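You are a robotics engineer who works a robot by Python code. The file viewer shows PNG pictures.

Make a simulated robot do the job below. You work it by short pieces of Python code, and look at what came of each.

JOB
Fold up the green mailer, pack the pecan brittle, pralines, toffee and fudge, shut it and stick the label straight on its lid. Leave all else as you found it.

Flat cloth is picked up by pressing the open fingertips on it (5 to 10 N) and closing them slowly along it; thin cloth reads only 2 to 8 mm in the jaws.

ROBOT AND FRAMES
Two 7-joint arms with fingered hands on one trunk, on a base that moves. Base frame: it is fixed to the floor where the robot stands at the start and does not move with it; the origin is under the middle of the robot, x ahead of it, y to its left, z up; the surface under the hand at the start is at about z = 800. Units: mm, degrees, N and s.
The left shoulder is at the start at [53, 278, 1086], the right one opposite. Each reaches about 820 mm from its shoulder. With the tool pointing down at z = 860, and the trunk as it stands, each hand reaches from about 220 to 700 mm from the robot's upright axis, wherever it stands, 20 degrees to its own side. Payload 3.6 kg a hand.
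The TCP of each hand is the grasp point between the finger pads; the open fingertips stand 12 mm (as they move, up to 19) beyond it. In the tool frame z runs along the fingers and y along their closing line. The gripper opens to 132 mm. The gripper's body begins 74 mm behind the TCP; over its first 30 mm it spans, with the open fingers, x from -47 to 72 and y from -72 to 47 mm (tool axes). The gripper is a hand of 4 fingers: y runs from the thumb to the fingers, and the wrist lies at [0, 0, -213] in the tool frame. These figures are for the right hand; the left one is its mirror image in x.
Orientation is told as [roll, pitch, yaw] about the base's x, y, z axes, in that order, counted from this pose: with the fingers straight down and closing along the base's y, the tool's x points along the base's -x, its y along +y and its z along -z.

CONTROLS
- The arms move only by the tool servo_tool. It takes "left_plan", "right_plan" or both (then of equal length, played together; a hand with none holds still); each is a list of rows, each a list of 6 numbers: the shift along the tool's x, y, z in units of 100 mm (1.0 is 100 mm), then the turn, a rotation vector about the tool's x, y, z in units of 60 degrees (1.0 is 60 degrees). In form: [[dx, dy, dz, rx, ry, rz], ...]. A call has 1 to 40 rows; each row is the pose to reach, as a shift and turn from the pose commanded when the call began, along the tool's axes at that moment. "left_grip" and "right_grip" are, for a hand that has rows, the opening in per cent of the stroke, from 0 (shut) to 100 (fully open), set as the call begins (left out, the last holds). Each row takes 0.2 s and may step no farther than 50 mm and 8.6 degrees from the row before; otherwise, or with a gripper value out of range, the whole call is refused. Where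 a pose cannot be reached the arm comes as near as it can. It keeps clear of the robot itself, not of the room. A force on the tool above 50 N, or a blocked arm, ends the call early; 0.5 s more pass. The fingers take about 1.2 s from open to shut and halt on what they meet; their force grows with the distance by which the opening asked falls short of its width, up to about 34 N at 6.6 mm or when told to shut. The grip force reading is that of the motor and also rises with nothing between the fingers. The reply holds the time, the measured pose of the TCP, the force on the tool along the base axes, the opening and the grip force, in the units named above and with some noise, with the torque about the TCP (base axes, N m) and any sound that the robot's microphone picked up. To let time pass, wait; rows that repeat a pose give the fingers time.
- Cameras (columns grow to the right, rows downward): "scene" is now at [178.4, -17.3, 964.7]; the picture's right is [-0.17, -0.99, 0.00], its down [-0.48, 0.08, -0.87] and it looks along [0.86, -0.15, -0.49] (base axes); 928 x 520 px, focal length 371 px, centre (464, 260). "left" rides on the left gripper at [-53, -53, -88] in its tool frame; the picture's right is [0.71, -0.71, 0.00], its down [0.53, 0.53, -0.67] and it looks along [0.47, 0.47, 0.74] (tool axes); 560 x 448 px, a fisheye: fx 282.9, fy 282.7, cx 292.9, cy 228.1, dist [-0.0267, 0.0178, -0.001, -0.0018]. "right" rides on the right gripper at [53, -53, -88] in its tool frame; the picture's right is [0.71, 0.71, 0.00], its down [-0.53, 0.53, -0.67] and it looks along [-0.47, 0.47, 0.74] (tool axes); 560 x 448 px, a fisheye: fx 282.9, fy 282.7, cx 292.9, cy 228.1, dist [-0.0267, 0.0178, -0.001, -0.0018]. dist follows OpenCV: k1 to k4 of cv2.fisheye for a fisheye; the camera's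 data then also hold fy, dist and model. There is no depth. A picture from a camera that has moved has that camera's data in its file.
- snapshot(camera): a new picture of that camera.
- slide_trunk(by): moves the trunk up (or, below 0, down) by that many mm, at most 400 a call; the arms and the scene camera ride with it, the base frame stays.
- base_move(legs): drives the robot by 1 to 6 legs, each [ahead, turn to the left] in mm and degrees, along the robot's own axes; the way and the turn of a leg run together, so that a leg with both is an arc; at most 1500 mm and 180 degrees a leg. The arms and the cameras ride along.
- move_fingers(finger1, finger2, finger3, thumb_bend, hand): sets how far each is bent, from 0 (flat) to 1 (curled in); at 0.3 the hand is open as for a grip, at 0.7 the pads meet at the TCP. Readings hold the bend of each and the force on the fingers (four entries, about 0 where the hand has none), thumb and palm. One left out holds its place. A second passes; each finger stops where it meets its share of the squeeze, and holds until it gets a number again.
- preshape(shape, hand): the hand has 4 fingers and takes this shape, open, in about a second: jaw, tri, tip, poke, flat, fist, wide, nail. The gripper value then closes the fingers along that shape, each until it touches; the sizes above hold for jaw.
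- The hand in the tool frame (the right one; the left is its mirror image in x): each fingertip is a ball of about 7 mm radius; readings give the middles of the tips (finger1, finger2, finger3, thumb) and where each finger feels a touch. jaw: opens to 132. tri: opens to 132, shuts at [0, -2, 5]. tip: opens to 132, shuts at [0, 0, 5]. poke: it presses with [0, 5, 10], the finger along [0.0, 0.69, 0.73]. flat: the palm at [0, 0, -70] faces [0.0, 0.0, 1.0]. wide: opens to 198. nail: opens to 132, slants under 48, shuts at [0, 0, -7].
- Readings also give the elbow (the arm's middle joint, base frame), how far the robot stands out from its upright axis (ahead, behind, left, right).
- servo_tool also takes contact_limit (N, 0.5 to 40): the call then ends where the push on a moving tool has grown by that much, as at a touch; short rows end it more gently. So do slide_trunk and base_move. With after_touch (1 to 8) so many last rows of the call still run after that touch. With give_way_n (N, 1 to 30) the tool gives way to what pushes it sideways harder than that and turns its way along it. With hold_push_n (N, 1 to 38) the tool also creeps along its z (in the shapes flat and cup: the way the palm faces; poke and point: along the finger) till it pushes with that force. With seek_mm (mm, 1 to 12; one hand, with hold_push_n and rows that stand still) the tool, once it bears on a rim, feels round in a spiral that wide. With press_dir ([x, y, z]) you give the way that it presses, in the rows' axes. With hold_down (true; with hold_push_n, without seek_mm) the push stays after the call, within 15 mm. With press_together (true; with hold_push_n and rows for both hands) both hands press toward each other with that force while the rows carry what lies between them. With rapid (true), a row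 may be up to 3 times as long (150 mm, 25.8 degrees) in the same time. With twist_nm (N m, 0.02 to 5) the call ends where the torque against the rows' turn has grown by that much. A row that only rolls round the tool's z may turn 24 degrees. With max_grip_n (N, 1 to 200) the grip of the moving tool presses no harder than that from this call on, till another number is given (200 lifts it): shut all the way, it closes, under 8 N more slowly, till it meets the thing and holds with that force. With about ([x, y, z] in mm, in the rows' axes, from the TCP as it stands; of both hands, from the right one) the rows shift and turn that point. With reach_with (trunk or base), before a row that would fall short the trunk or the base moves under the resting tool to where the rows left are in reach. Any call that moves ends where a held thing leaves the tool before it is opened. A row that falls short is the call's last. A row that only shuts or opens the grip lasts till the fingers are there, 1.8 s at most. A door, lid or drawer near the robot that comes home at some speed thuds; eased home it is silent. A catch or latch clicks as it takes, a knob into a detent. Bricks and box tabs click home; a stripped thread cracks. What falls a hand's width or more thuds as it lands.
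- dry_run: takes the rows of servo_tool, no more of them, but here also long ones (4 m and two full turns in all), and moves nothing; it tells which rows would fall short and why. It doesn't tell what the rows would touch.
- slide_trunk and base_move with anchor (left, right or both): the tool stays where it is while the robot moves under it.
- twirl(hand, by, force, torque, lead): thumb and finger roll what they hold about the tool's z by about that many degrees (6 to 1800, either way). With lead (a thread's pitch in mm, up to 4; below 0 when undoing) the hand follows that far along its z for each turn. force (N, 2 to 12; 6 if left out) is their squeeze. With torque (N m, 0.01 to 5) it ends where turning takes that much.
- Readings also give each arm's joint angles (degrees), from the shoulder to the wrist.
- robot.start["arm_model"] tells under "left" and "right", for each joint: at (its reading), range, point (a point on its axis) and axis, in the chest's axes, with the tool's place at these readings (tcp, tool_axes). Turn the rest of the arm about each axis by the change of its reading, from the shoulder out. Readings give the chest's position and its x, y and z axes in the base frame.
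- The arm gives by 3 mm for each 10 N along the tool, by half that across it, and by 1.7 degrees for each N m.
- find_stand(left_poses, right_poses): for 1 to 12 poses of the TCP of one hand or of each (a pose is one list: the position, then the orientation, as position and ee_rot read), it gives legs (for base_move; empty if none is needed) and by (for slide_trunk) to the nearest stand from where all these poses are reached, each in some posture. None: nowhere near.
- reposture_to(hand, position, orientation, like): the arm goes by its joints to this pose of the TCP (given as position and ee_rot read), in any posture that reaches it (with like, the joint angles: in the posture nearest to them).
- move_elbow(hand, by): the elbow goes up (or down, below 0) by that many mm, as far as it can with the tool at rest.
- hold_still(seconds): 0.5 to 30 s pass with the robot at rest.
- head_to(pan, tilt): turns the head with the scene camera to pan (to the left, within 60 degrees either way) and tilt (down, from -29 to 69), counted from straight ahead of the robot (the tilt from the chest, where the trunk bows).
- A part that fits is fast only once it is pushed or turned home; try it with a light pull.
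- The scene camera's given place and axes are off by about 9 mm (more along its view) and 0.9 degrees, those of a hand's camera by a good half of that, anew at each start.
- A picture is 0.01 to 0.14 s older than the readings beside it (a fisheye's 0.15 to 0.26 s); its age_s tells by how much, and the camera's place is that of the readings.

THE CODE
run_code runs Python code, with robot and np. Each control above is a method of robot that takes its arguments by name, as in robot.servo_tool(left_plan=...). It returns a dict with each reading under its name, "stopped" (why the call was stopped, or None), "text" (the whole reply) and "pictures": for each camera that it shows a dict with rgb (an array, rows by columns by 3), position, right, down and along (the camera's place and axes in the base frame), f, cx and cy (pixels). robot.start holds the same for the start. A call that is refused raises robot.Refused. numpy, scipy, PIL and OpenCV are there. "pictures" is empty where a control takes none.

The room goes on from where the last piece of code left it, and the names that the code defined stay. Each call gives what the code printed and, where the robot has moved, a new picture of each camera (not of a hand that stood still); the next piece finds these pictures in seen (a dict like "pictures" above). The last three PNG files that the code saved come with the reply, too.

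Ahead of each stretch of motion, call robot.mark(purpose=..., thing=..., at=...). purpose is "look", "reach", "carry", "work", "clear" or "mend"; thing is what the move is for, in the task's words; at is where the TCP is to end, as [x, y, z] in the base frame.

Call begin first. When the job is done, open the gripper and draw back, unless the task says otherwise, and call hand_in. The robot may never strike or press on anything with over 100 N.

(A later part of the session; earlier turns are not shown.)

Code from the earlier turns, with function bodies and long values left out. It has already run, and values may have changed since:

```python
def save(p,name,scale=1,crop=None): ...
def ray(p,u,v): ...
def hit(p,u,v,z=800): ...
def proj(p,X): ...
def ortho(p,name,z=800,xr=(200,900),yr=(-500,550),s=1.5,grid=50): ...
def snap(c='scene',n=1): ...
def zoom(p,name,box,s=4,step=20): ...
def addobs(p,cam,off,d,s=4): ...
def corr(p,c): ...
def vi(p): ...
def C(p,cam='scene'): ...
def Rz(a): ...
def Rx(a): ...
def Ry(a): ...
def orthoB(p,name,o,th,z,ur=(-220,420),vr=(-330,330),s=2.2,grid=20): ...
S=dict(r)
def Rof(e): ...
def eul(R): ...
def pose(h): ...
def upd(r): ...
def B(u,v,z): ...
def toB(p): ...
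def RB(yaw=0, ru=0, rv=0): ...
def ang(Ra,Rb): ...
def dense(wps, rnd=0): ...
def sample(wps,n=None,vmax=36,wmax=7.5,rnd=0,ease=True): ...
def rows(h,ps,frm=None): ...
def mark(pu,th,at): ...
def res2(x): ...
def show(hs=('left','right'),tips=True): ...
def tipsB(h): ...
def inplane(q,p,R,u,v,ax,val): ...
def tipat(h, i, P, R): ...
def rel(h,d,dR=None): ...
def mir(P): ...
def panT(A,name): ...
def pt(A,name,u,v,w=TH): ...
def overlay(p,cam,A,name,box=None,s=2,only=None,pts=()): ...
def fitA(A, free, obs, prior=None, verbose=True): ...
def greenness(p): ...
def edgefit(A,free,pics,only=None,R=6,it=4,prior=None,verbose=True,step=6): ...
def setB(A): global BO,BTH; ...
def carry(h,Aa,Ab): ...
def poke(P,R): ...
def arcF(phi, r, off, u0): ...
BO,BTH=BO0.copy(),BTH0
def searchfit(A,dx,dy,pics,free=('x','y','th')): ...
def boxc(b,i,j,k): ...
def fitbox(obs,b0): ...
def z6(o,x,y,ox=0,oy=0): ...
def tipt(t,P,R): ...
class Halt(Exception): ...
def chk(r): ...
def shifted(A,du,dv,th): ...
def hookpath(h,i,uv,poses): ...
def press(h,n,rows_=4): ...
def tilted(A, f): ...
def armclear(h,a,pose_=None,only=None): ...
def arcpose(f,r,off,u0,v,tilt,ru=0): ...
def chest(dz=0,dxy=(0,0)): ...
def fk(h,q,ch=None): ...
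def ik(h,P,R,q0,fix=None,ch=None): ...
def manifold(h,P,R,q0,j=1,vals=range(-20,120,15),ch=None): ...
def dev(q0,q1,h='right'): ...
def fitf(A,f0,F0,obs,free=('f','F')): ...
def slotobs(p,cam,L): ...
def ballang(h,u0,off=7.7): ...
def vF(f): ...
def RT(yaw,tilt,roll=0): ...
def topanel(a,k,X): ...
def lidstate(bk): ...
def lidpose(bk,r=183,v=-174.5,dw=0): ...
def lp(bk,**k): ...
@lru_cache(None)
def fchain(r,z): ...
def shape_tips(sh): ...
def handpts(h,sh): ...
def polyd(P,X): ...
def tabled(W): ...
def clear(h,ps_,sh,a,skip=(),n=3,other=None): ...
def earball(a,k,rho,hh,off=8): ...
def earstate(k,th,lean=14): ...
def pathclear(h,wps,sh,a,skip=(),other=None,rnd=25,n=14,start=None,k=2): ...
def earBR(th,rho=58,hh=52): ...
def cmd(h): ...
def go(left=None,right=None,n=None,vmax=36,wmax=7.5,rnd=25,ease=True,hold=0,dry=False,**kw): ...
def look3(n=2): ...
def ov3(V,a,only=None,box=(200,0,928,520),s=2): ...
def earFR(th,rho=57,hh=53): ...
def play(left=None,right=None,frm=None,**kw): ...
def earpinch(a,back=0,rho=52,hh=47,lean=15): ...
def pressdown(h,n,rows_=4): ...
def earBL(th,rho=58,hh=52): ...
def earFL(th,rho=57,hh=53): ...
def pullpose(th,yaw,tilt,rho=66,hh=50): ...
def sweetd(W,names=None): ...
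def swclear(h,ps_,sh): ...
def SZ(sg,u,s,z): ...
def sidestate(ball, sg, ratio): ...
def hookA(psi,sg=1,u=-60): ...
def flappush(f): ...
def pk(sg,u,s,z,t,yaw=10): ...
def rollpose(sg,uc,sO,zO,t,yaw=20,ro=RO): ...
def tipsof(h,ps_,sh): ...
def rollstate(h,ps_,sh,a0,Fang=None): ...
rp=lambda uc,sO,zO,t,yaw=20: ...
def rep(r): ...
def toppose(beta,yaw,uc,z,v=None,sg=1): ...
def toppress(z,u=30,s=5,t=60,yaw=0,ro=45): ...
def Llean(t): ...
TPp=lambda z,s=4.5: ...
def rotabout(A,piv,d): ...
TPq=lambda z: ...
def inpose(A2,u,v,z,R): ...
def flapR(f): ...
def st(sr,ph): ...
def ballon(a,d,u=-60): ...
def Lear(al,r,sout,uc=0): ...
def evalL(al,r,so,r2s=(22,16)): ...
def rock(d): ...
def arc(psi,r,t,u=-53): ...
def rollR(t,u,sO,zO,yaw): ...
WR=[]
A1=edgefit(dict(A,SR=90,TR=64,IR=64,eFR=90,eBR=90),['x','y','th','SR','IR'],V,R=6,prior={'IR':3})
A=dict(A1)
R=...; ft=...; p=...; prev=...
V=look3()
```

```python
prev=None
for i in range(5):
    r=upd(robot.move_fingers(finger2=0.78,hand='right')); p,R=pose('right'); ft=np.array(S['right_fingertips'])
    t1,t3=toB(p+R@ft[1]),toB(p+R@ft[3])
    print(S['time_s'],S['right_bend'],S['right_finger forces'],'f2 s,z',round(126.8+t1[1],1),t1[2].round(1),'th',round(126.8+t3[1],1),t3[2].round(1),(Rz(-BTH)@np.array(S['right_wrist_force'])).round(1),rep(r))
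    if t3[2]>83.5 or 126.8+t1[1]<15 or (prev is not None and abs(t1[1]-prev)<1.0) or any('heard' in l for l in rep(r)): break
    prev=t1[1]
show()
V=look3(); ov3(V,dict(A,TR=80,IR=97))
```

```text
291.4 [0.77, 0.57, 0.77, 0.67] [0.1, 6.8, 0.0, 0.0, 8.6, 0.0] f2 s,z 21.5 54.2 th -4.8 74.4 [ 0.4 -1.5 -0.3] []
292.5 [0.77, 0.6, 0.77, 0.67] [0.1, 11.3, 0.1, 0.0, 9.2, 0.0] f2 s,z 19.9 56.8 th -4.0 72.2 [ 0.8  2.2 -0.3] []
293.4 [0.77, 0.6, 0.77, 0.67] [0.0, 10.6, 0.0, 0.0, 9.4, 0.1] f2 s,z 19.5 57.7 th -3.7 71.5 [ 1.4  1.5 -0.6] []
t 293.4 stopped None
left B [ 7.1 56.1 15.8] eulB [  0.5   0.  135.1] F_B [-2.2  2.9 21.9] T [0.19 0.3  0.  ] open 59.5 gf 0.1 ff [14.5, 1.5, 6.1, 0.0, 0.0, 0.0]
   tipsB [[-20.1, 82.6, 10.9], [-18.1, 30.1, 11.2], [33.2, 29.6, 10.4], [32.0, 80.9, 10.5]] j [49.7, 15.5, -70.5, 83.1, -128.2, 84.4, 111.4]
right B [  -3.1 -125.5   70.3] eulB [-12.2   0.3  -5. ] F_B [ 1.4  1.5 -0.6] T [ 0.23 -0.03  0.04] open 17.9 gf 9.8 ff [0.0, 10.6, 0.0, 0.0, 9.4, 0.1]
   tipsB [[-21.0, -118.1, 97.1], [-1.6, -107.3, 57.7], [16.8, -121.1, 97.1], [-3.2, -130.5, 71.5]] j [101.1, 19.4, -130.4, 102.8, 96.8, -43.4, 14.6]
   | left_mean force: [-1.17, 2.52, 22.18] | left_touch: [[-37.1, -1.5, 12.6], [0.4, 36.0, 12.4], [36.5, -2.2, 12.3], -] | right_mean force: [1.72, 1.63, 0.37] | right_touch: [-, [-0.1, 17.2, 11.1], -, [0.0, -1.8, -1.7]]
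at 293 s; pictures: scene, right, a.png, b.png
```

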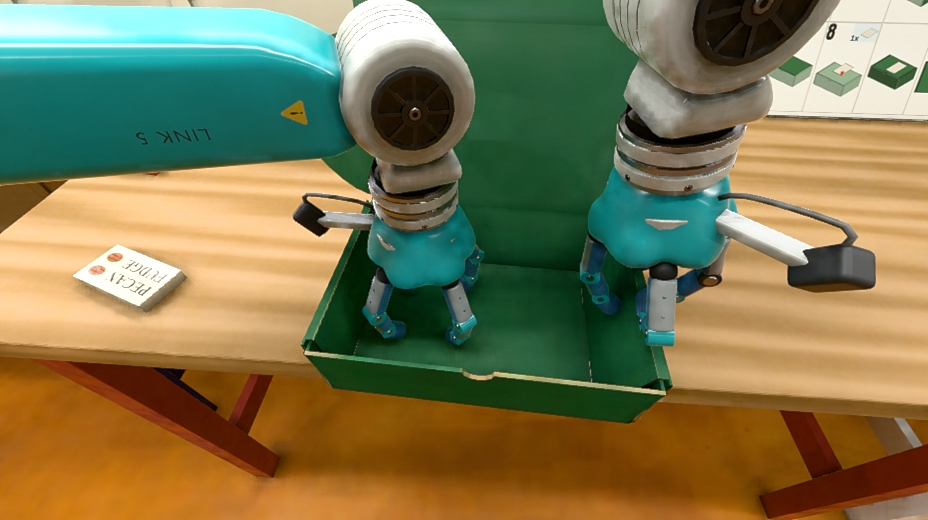

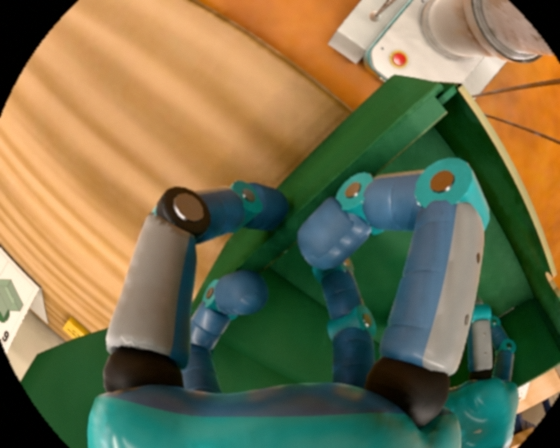

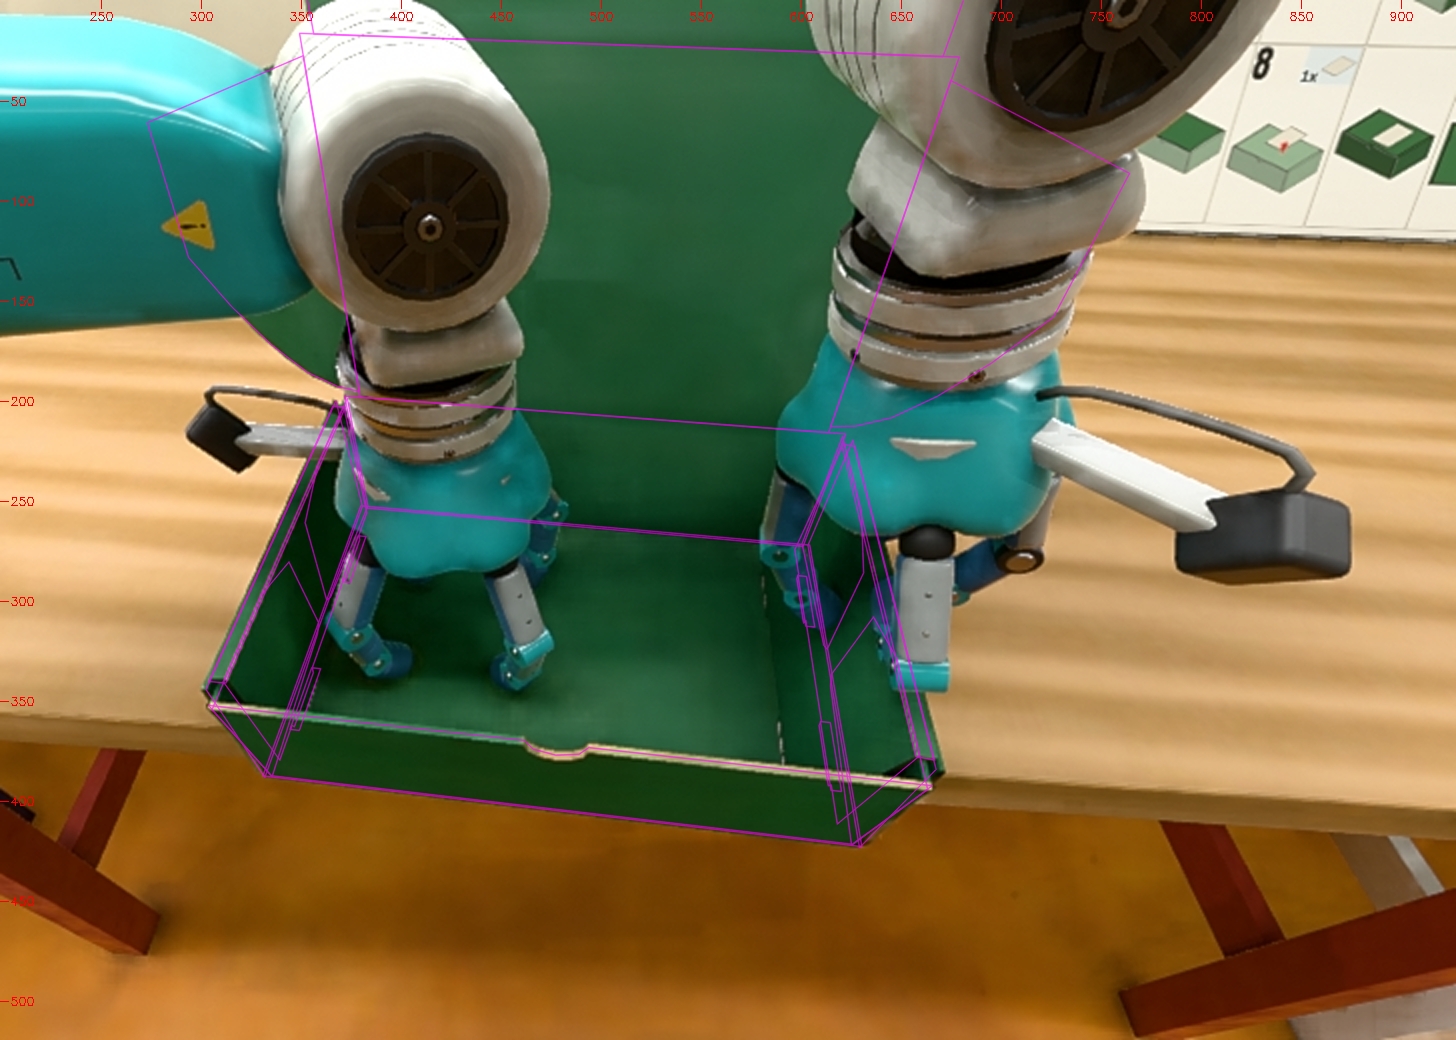

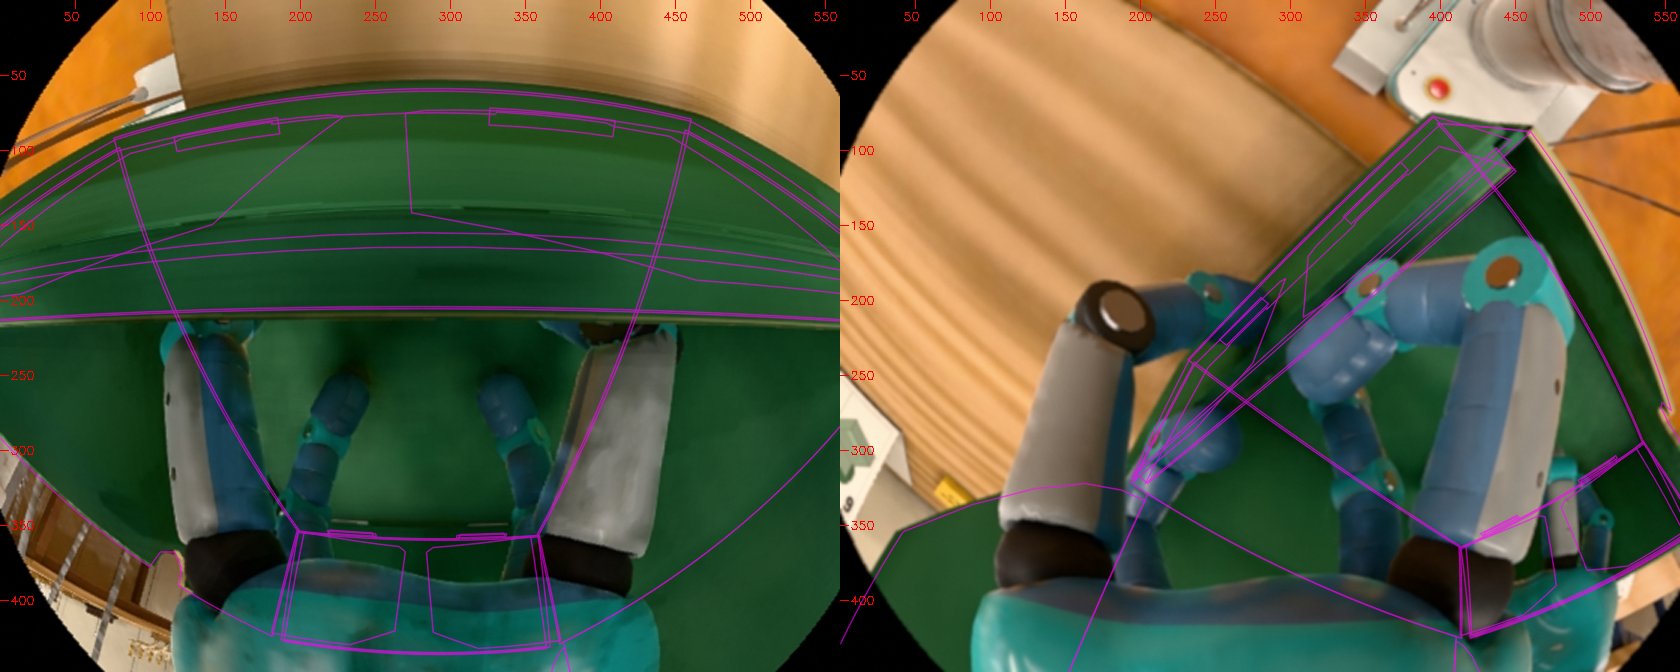

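```python
def st2():
    p,R=pose('right'); ft=np.array(S['right_fingertips']); t1,t3=toB(p+R@ft[1]),toB(p+R@ft[3])
    print(S['time_s'],S['right_bend'],S['right_finger forces'],'f2 s,z',round(126.8+t1[1],1),t1[2].round(1),'th',round(126.8+t3[1],1),t3[2].round(1),'tcp',toB(p).round(1),(Rz(-BTH)@np.array(S['right_wrist_force'])).round(1),rep(S))
    return t1,t3
r=upd(robot.move_fingers(thumb_bend=0.76,hand='right')); st2()
V=look3(); 
for u_,v_ in((590,375),(583,300)): print(toB(hit(C(V[0][0]),u_,v_,803)))
zoom(V[0][0],'a.png',(520,220,720,430),s=5)
zoom(V[2][0],'b.png',(180,300,380,400),s=5)
```

```text
294.3 [0.77, 0.58, 0.77, 0.71] [0.0, 11.5, 0.0, 0.1, 13.8, 0.1] f2 s,z 20.4 56.9 th -3.5 70.9 tcp [  -3.6 -126.6   71.8] [-0.3 -2.1  5.9] []
[-42.96 -97.68   3.  ]
[ 38.78 -99.1    3.  ]
at 294 s; pictures: scene, a.png, b.png
```

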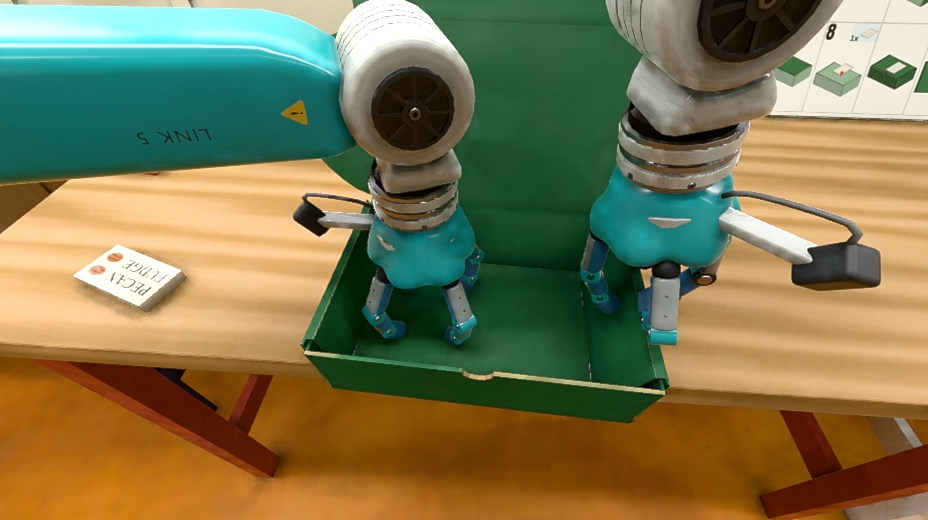

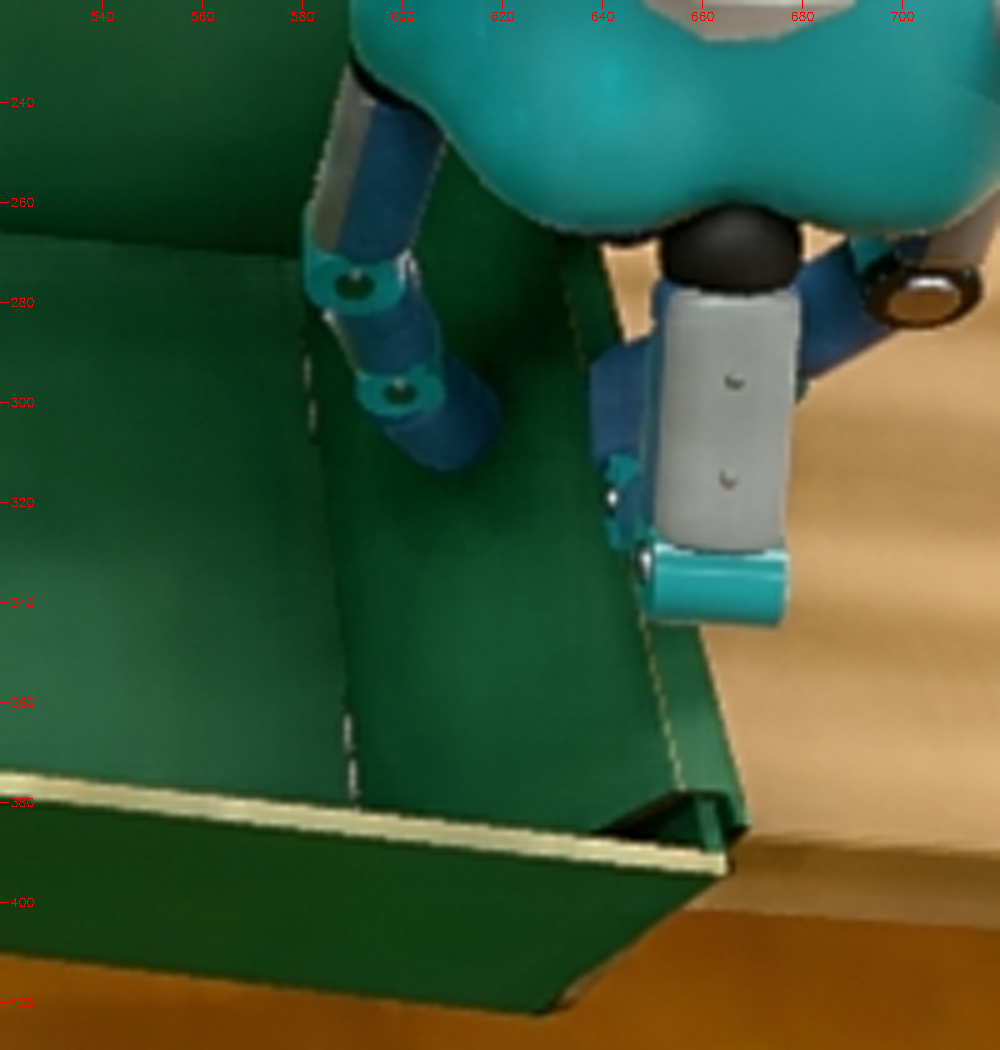

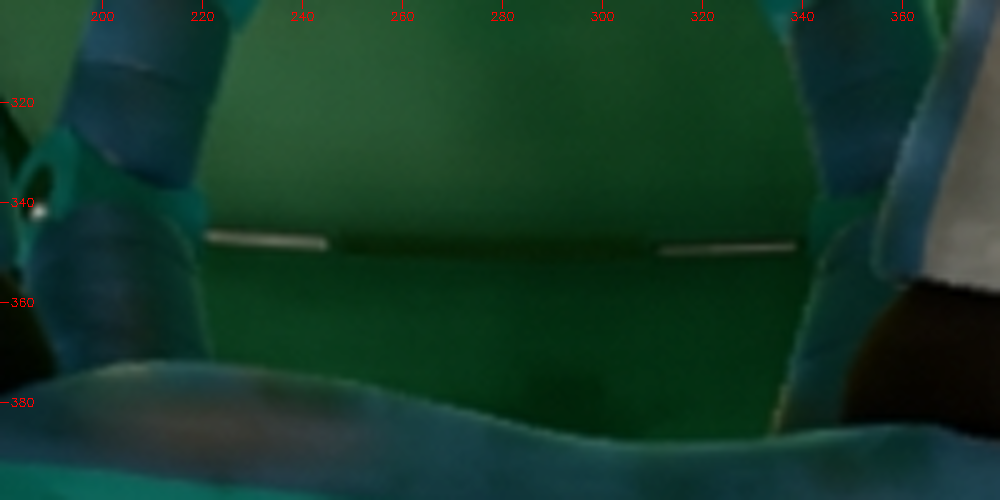

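```python
pc,Rc=cmd('right'); p,R=pose('right'); piv=p+R@np.array(S['right_fingertips'][3])
def rollback(d,dz=0,dv=0):
    Q=Rz(BTH)@Rx(d)@Rz(-BTH); return (piv+Q@(pc-piv)+Rz(BTH)@np.array([0,dv,dz]),Q@Rc)
Tr=rollback(8,2,-1.5)
mark('work','green mailer right inner wall',Tr[0])
r=go(right=[Tr],n=4,hold=2); st2(); show()
V=look3()
zoom(V[0][0],'a.png',(520,220,720,430),s=5)
zoom(V[2][0],'b.png',(180,300,380,400),s=5)
```

```text
295.8 [0.77, 0.58, 0.77, 0.73] [0.0, 8.0, 0.1, 0.0, 11.4, 0.0] f2 s,z 20.2 59.5 th -3.3 70.7 tcp [  -3.4 -128.6   71.5] [ 0.7 -2.4 -1.6] []
t 295.8 stopped None
left B [ 7.1 56.1 15.7] eulB [  0.5   0.  135.1] F_B [-1.3  3.  21.7] T [0.21 0.15 0.03] open 59.8 gf 0.1 ff [13.3, 0.4, 8.0, 0.1, 0.0, 0.0]
   tipsB [[-20.1, 82.6, 10.8], [-19.8, 30.2, 11.0], [33.2, 29.6, 10.3], [32.0, 80.9, 10.4]] j [49.6, 15.4, -70.6, 82.6, -128.3, 84.1, 111.1]
right B [  -3.4 -128.6   71.5] eulB [-4.4  1.  -5. ] F_B [ 0.7 -2.4 -1.6] T [0.08 0.   0.03] open 18.5 gf 9.4 ff [0.0, 8.0, 0.1, 0.0, 11.4, 0.0]
   tipsB [[-21.2, -124.8, 99.0], [-1.8, -106.6, 59.5], [16.6, -127.9, 98.7], [-3.9, -130.1, 70.7]] j [98.1, 26.7, -128.5, 107.3, 87.1, -39.2, 17.6]
   | left_mean force: [-0.9, 2.8, 21.44] | left_touch: [[-36.7, -1.7, 13.2], [0.2, 37.0, 12.9], [37.2, -1.8, 13.0], -] | right_mean force: [0.73, -2.1, -1.09] | right_touch: [-, [0.4, 18.7, 12.0], -, [0.1, 3.0, 0.1]]
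at 296 s; pictures: scene, right, a.png, b.png
```

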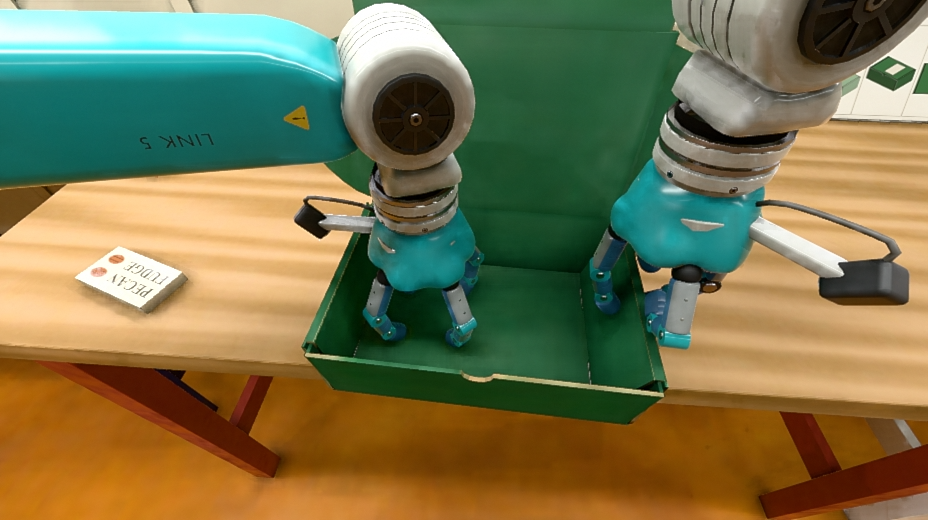

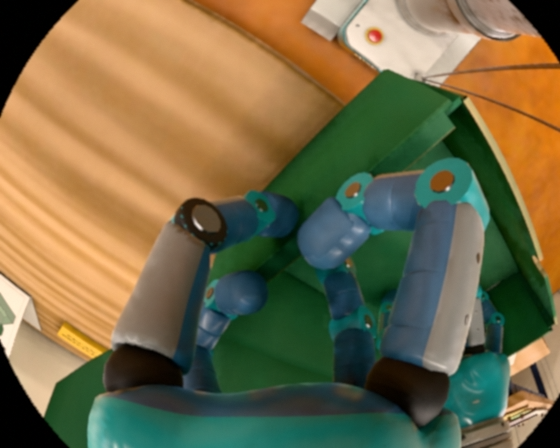

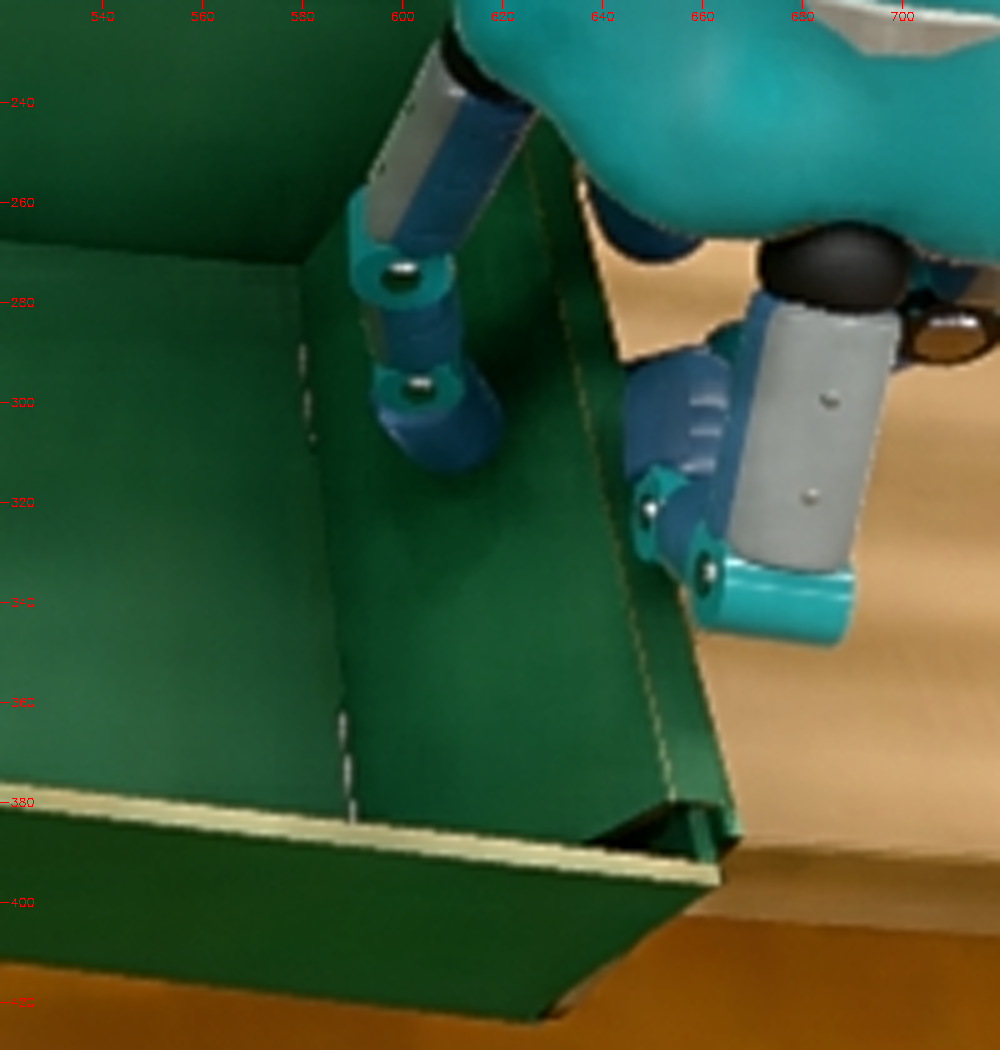

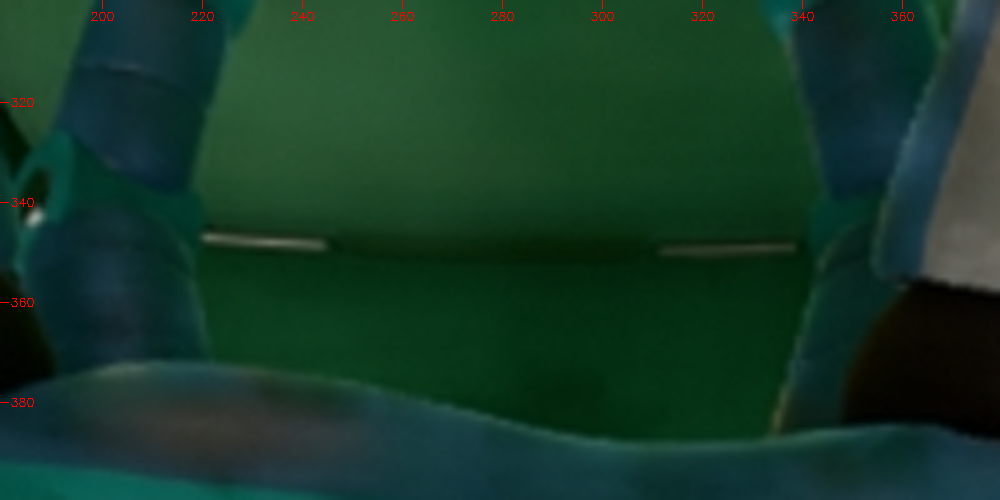

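```python
ft=np.array(S['right_fingertips']); print(ft)
shR=[(19,-27.4),(round(ft[1,1]),round(ft[1,2])),(19,-27.4),(round(-ft[3,1]),round(ft[3,2]))]
Ah=dict(A,SR=90,TR=85,IR=95,eFR=90,eBR=90)
def Lpush(al,g,uc,sball,zlow=4):
    r=7+0.66*g; R=RB(135,ru=-al)
    up=R@np.array([r/2,r/2,5.]); lo=R@np.array([-r/2,-r/2,5.])
    P=SZ(-1,uc,sball,0)-up; P[2]=800+8.5+zlow-lo[2]; return (P,R)
res=[]
for al in(25,30,35,40,45,50):
  for g in(0,12,25,35):
    for zl in(4,10):
      for uc in(0,-20):
        P_=Lpush(al,g,uc,14.3,zl); r=7+0.66*g
        zc=toB(P_[0]+P_[1]@np.array([0,r,5]))[2]
        c=clear('left',P_,g,Ah,skip=[('tip','IR'),('tip','base'),('tip','table'),('tip','eFR'),('tip','eBR'),('tip','SR'),('f1l2','IR'),('f2l2','IR'),('f0l2','base'),('f3l2','base'),('f0l2','table'),('f3l2','table')],n=2,other=('right',pose('right'),shR))
        res.append((c[0][0],al,g,zl,uc,round(zc),c))
for x in sorted(res,reverse=True)[:14]: print(x)
```

```text
[[ 18.6   0.1 -27.3]
 [  0.2  22.9  10.3]
 [-19.3   0.3 -27.6]
 [  0.4  -1.5   0.9]]
(3.9, 50, 35, 10, 0, 51, [(3.9, 'eBR', 'f2l2'), (3.9, 'eFR', 'f1l2')])
(3.9, 50, 35, 4, 0, 45, [(3.9, 'eBR', 'f2l2'), (3.9, 'eFR', 'f1l2')])
(3.6, 50, 25, 10, 0, 44, [(3.6, 'eBR', 'f2l2'), (3.6, 'eFR', 'f1l2')])
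(3.6, 50, 25, 4, 0, 38, [(3.6, 'eBR', 'f2l2'), (3.6, 'eFR', 'f1l2')])
(3.6, 50, 0, 10, 0, 26, [(3.6, 'eBR', 'f2l2'), (3.6, 'eFR', 'f1l2')])
(3.5, 50, 12, 10, 0, 35, [(3.5, 'eBR', 'f2l2'), (3.5, 'eFR', 'f1l2')])
(3.5, 50, 12, 4, 0, 29, [(3.5, 'eBR', 'f2l2'), (3.5, 'eFR', 'f1l2')])
(3.4, 45, 35, 10, 0, 49, [(3.4, 'eBR', 'f2l2'), (3.4, 'eFR', 'f1l2')])
(3.4, 45, 35, 4, 0, 43, [(3.4, 'eBR', 'f2l2'), (3.4, 'eFR', 'f1l2')])
(3.2, 45, 25, 10, 0, 42, [(3.2, 'eBR', 'f2l2'), (3.2, 'eFR', 'f1l2')])
(3.2, 45, 25, 4, 0, 36, [(3.2, 'eBR', 'f2l2'), (3.2, 'eFR', 'f1l2')])
(2.4, 40, 35, 10, 0, 46, [(2.4, 'other', 'palm'), (3.0, 'eBR', 'f2l2')])
(2.4, 40, 35, 4, 0, 40, [(2.4, 'other', 'palm'), (3.0, 'eBR', 'f2l2')])
(1.1, 45, 12, 4, 0, 27, [(1.1, 'other', 'palm'), (3.0, 'eBR', 'f2l2')])
at 296 s; pictures: none, as the robot has not moved
```

```python
sk=[('tip','IR'),('tip','eFR'),('tip','eBR'),('tip','SR'),('f1l2','IR'),('f2l2','IR'),('f1','eFR'),('f2','eBR'),('f1l2','SR'),('f2l2','SR'),('f1','eBR'),('f2','eFR')]
for al,g,zl,uc in((50,12,6,0),(50,12,8,-10),(52,12,10,0),(50,20,6,0),(48,15,6,-15),(55,12,14,0)):
    P_=Lpush(al,g,uc,14.3,zl); r=7+0.66*g
    print(al,g,zl,uc,toB(P_[0]).round(0),round(toB(P_[0]+P_[1]@np.array([0,r,5]))[2]),clear('left',P_,g,Ah,skip=sk,n=6,other=('right',pose('right'),shR)))
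    X,rr,nm=handpts('left',g); Wd=P_[0]+X@P_[1].T; print('    cam',[(toB(w).round(0).tolist(),r_) for w,r_,n_ in zip(Wd,rr,nm) if n_ in('cam','wrist')])
    q,e=ik('left',P_[0],P_[1],np.array(S['left_joint angles'])); print('    ',q.round(0),round(e),toB(fk('left',q)[2][3]).round(0))
```

```text
50 12 6 0 [  -0. -102.   26.] 31 [(5.2, 'IR', 'f1l1'), (5.5, 'base', 'f0l2'), (7.1, 'other', 'palm'), (7.3, 'table', 'f0l2'), (11.7, 'SR', 'f1l1'), (17.6, 'TR', 'f1l1')]
    cam [([-0.0, 61.0, 163.0], np.float64(60.0)), ([0.0, 26.0, 26.0], np.float64(18.0)), ([-0.0, 39.0, 29.0], np.float64(16.0)), ([-0.0, 28.0, 57.0], np.float64(14.0))]
     [  33.    6.  -56.   72. -109.   50.   79.] 0 [-192.  271.  214.]
50 12 8 -10 [ -10. -102.   28.] 33 [(0.5, 'other', 'f2l1'), (5.2, 'IR', 'f1l1'), (7.5, 'base', 'f0l2'), (9.3, 'table', 'f0l2'), (11.7, 'SR', 'f1l1'), (16.4, 'TR', 'f2l1')]
    cam [([-10.0, 61.0, 165.0], np.float64(60.0)), ([-10.0, 26.0, 28.0], np.float64(18.0)), ([-10.0, 39.0, 31.0], np.float64(16.0)), ([-10.0, 28.0, 59.0], np.float64(14.0))]
     [  32.    7.  -56.   75. -111.   50.   81.] 0 [-198.  277.  211.]
52 12 10 0 [   0. -102.   30.] 35 [(5.8, 'base', 'cam'), (5.9, 'IR', 'f1l1'), (6.4, 'other', 'f1l1'), (7.6, 'table', 'cam'), (12.4, 'SR', 'f1l1'), (16.3, 'TR', 'f1l1')]
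    cam [([0.0, 66.0, 161.0], np.float64(60.0)), ([-0.0, 26.0, 26.0], np.float64(18.0)), ([0.0, 39.0, 29.0], np.float64(16.0)), ([0.0, 29.0, 57.0], np.float64(14.0))]
     [  33.    7.  -55.   72. -107.   49.   77.] 0 [-195.  274.  213.]
50 20 6 0 [ -0. -99.  29.] 36 [(5.6, 'IR', 'f1l1'), (5.6, 'base', 'f0l2'), (7.3, 'table', 'f0l2'), (9.3, 'other', 'f1l2'), (12.0, 'SR', 'f1l1'), (15.3, 'TR', 'f1l1')]
    cam [([-0.0, 64.0, 166.0], np.float64(60.0)), ([0.0, 28.0, 29.0], np.float64(18.0)), ([0.0, 41.0, 32.0], np.float64(16.0)), ([-0.0, 31.0, 60.0], np.float64(14.0))]
     [  34.    7.  -56.   73. -109.   49.   80.] 0 [-190.  276.  216.]
48 15 6 -15 [ -15. -101.   27.] 32 [(-2.7, 'other', 'f2l1'), (4.5, 'IR', 'f2l1'), (5.7, 'base', 'f0l2'), (7.5, 'table', 'f0l2'), (11.0, 'SR', 'f2l1'), (15.7, 'TR', 'f1l1')]
    cam [([-15.0, 58.0, 169.0], np.float64(60.0)), ([-15.0, 27.0, 31.0], np.float64(18.0)), ([-15.0, 40.0, 35.0], np.float64(16.0)), ([-15.0, 28.0, 63.0], np.float64(14.0))]
     [  33.    8.  -58.   77. -113.   50.   85.] 0 [-195.  280.  213.]
55 12 14 0 [   0. -102.   34.] 40 [(3.3, 'base', 'cam'), (4.4, 'other', 'f1l2'), (5.0, 'table', 'cam'), (7.0, 'IR', 'f2l1'), (13.5, 'SR', 'f2l1'), (15.2, 'TR', 'f1l1')]
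    cam [([-0.0, 72.0, 156.0], np.float64(60.0)), ([-0.0, 25.0, 23.0], np.float64(18.0)), ([0.0, 38.0, 25.0], np.float64(16.0)), ([0.0, 30.0, 54.0], np.float64(14.0))]
     [  32.    7.  -54.   72. -104.   48.   73.] 0 [-200.  275.  209.]
at 296 s; pictures: none, as the robot has not moved
```

```python
gP=22
Pend=Lpush(48,gP,-2,13.5,7); Ppre=Lpush(48,gP,-2,36,8)
La=(B(5,40,34),RB(135,ru=-3)); Lb=(B(2,-25,42),RB(135,ru=-24))
Anow=dict(A,SR=90,TR=85,IR=79,eFR=90,eBR=90)
pathclear('left',[La,Lb,Ppre],30,Anow,n=14,k=3,other=('right',pose('right'),shR))
print(clear('left',Pend,gP,Ah,skip=sk,n=6,other=('right',pose('right'),shR)), toB(Pend[0]))
print(go(left=[La,Lb,Ppre,Pend],dry=True))
```

```text
0 [ 6. 44. 28.] [(12.9, 'base', 'tip3'), (14.7, 'table', 'tip3'), (24.1, 'SL', 'cam')]
  1 [ 5. 32. 33.] [(17.0, 'base', 'tip3'), (18.8, 'table', 'tip3'), (23.6, 'IL', 'cam')]
  2 [ 4. 20. 36.] [(19.4, 'base', 'tip3'), (21.2, 'table', 'tip3'), (21.3, 'IL', 'cam')]
  3 [ 4.  9. 38.] [(17.9, 'IL', 'cam'), (17.9, 'TL', 'cam'), (19.9, 'base', 'tip0')]
  4 [ 3. -2. 39.] [(15.4, 'IL', 'cam'), (15.4, 'TL', 'cam'), (18.9, 'SL', 'cam')]
  5 [  3. -12.  40.] [(14.1, 'IL', 'cam'), (14.1, 'TL', 'cam'), (18.8, 'SL', 'cam')]
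  6 [  2. -22.  40.] [(14.2, 'IL', 'cam'), (14.2, 'TL', 'cam'), (19.4, 'base', 'tip0')]
  7 [  1. -31.  40.] [(12.7, 'IL', 'cam'), (12.7, 'TL', 'cam'), (18.1, 'SL', 'cam')]
  8 [  1. -39.  39.] [(12.6, 'IL', 'cam'), (12.6, 'TL', 'cam'), (16.3, 'base', 'tip0')]
  9 [  0. -47.  37.] [(14.0, 'base', 'tip0'), (15.7, 'IL', 'cam'), (15.7, 'TL', 'cam')]
  10 [ -0. -54.  36.] [(11.6, 'base', 'tip0'), (13.4, 'table', 'tip0'), (21.0, 'IL', 'cam')]
  11 [ -1. -62.  34.] [(9.4, 'base', 'tip0'), (11.1, 'table', 'tip0'), (21.3, 'IR', 'tip1')]
  12 [ -1. -69.  33.] [(7.1, 'base', 'tip0'), (8.9, 'table', 'tip0'), (14.4, 'IR', 'tip1')]
  13 [ -2. -77.  31.] [(5.0, 'base', 'tip0'), (6.7, 'table', 'tip0'), (7.6, 'IR', 'tip1')]
[(4.2, 'IR', 'f2l1'), (6.2, 'other', 'palm'), (6.8, 'base', 'tip0'), (8.5, 'table', 'tip0'), (10.6, 'SR', 'f2l1'), (12.9, 'TR', 'f2l1')] [ -2.   -99.4   30.15]
every row is in reach
left fingertips at the last pose, as now bent (base frame): [[209.0, -130.0, 808.0], [200.0, -164.0, 847.0], [251.0, -177.0, 847.0], [259.0, -143.0, 808.0]]
at 296 s; pictures: scene
```

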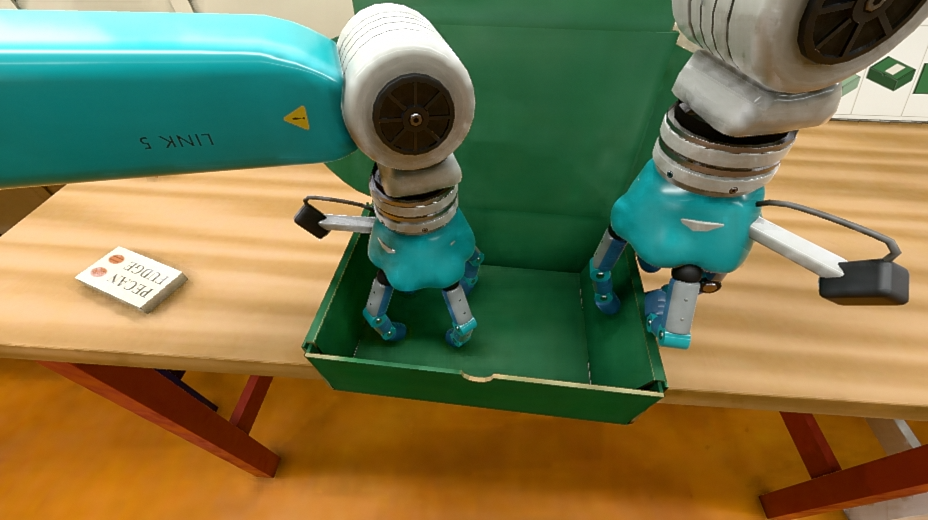

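```python
Lb=(B(2,-34,42),RB(135,ru=-23))
mark('reach','green mailer right inner wall',Ppre[0])
r=chk(go(left=[La,Lb,Ppre],left_grip=gP,vmax=28)); st2()
mark('work','green mailer right inner wall',Pend[0])
Pe2=(Pend[0]+Rz(BTH)@np.array([0,-5,0]),Pend[1])
r=go(left=[Pe2],contact_limit=16,vmax=5); st2(); show()
V=look3()
A1=edgefit(Ah,['x','y','th'],V,R=6); ov3(V,A1)
```

```text
298.2 [0.77, 0.58, 0.77, 0.73] [0.1, 9.7, 0.0, 0.1, 10.5, 0.1] f2 s,z 21.5 59.4 th -1.6 70.5 tcp [  -1.8 -127.2   71.5] [0.4 0.  0.4] []
300.3 [0.77, 0.62, 0.77, 0.72] [0.1, 5.2, 0.0, 0.1, 13.8, 0.0] f2 s,z 9.7 58.8 th -7.3 69.6 tcp [  -2.4 -132.5   69.9] [-0.5 -8.7  0. ] []
t 300.3 stopped None
left B [  -1.8 -100.5   31. ] eulB [ 38.1  31.6 146.6] F_B [-0.6  9.   2. ] T [-0.08 -0.   -0.01] open 28.5 gf 0.0 ff [0.1, 4.6, 4.8, 0.1, 0.0, 0.0]
   tipsB [[-16.6, -94.3, 16.5], [-15.2, -113.0, 38.3], [12.8, -112.4, 38.6], [12.2, -94.7, 16.4]] j [35.3, 8.0, -58.6, 75.1, -111.6, 49.4, 85.1]
right B [  -2.4 -132.5   69.9] eulB [-5.   1.1 -5. ] F_B [-0.5 -8.7  0. ] T [0.03 0.01 0.04] open 18.3 gf 9.5 ff [0.1, 5.2, 0.0, 0.1, 13.8, 0.0]
   tipsB [[-20.2, -128.4, 97.4], [-0.8, -117.1, 58.8], [17.6, -131.5, 97.0], [-2.5, -134.1, 69.6]] j [98.1, 26.8, -128.7, 107.4, 87.3, -39.5, 17.5]
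   | left_touch: [-, [3.1, 24.5, 9.3], [25.8, 3.6, 8.5], -] | right_touch: [-, [-0.2, 13.4, 8.5], -, [0.1, 1.1, 0.5]]
{'x': 258.6, 'y': -58.1, 'th': -15.0} n {'Bk': 2, 'F': 89, 'IL': 12, 'IR': 2, 'SL': 40, 'SR': 50, 'TL': 24, 'TR': 7, 'base': 62, 'dL': 19, 'dR': 11, 'eBL': 0, 'eBR': 1, 'eFL': 17, 'eFR': 25, 'lid': 4, 'tuck': 1} med 0.49
at 300 s; pictures: scene, right, left, a.png, b.png
```

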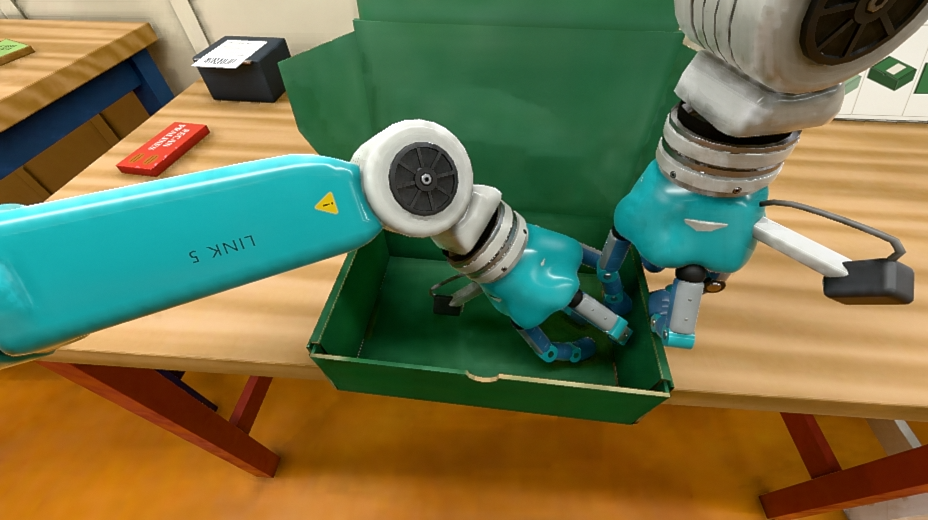

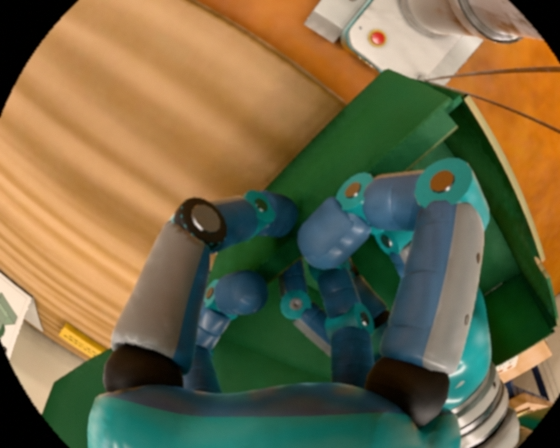

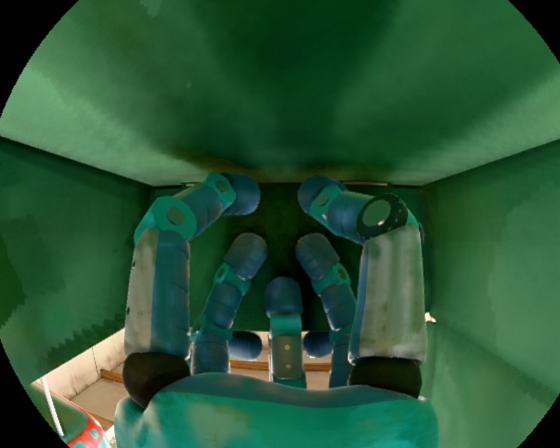

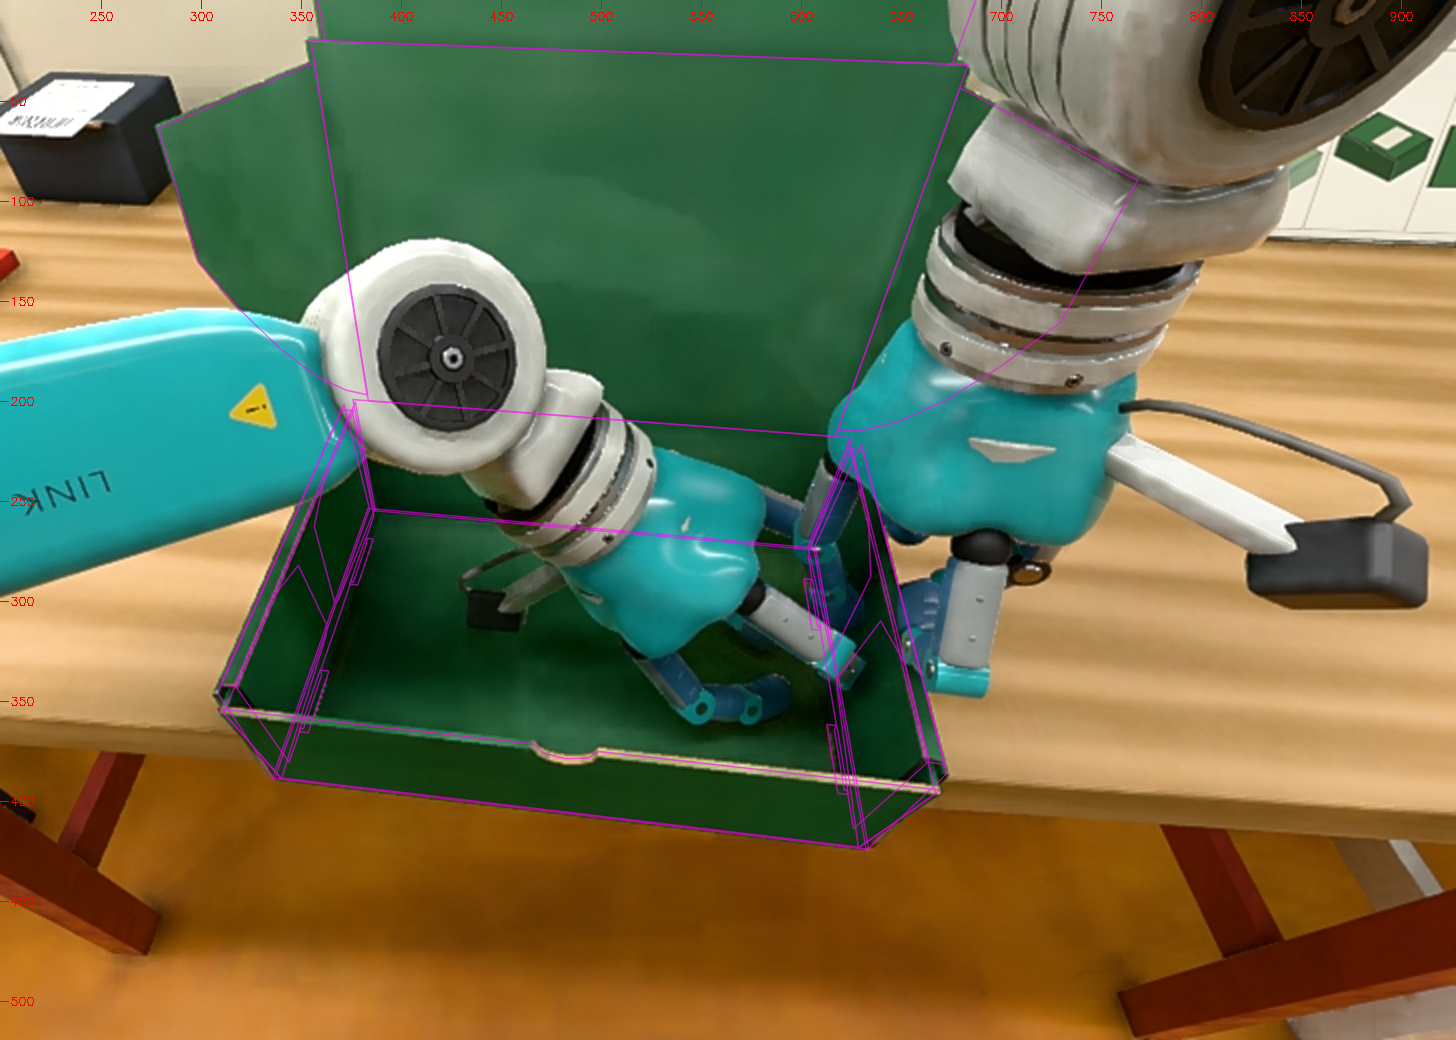

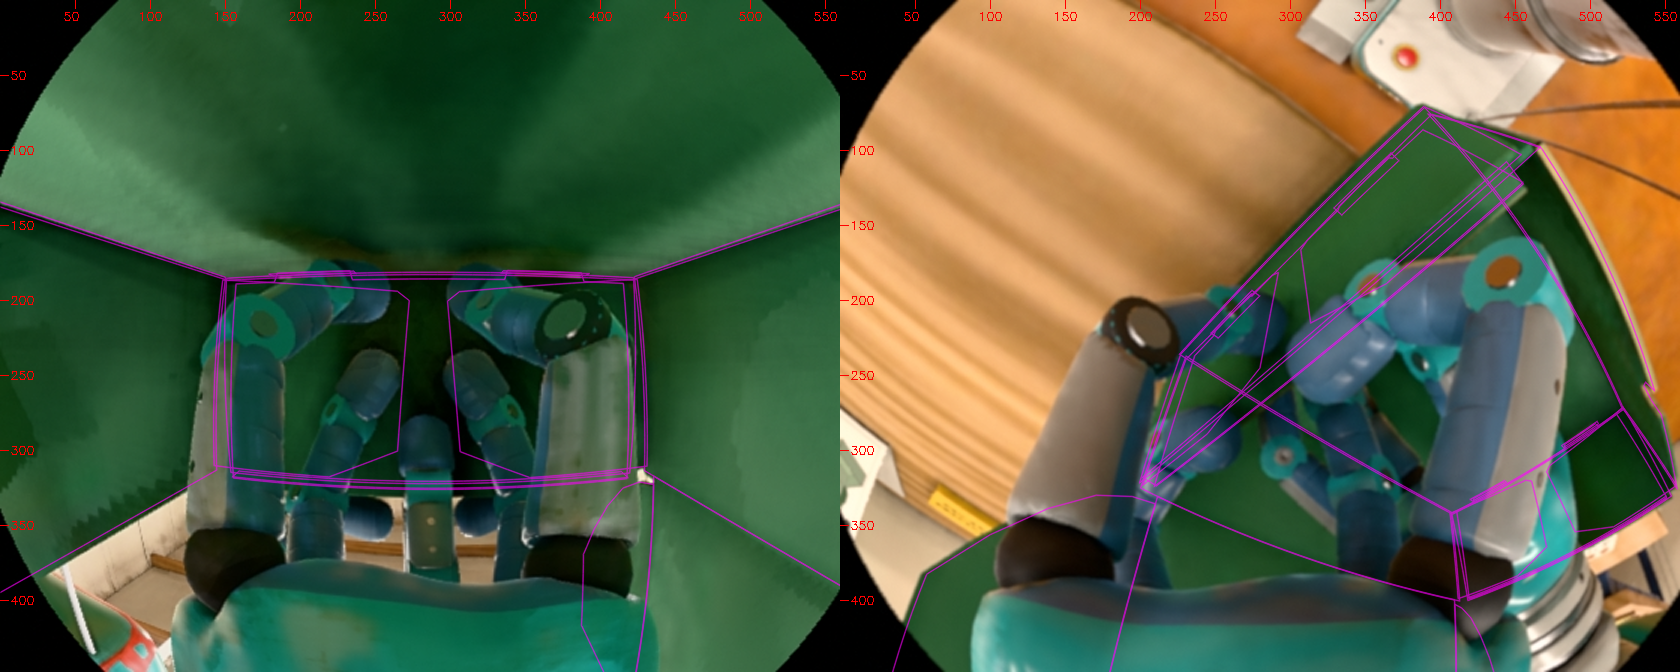

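```python
A=dict(A1); setB(A)
overlay(V[0][0],'scene',A,'a.png',box=(560,300,700,430),s=7)
zoom(V[0][0],'b.png',(560,300,700,430),s=7)
zoom(V[2][0],'c.png',(140,150,440,220),s=5)
print(cmd('left')[0]-pose('left')[0], cmd('right')[0]-pose('right')[0])
```

```text
[-0.94 -4.3  -0.42] [-0.47  5.65  2.28]
at 300 s; pictures: scene, a.png, b.png, c.png
```

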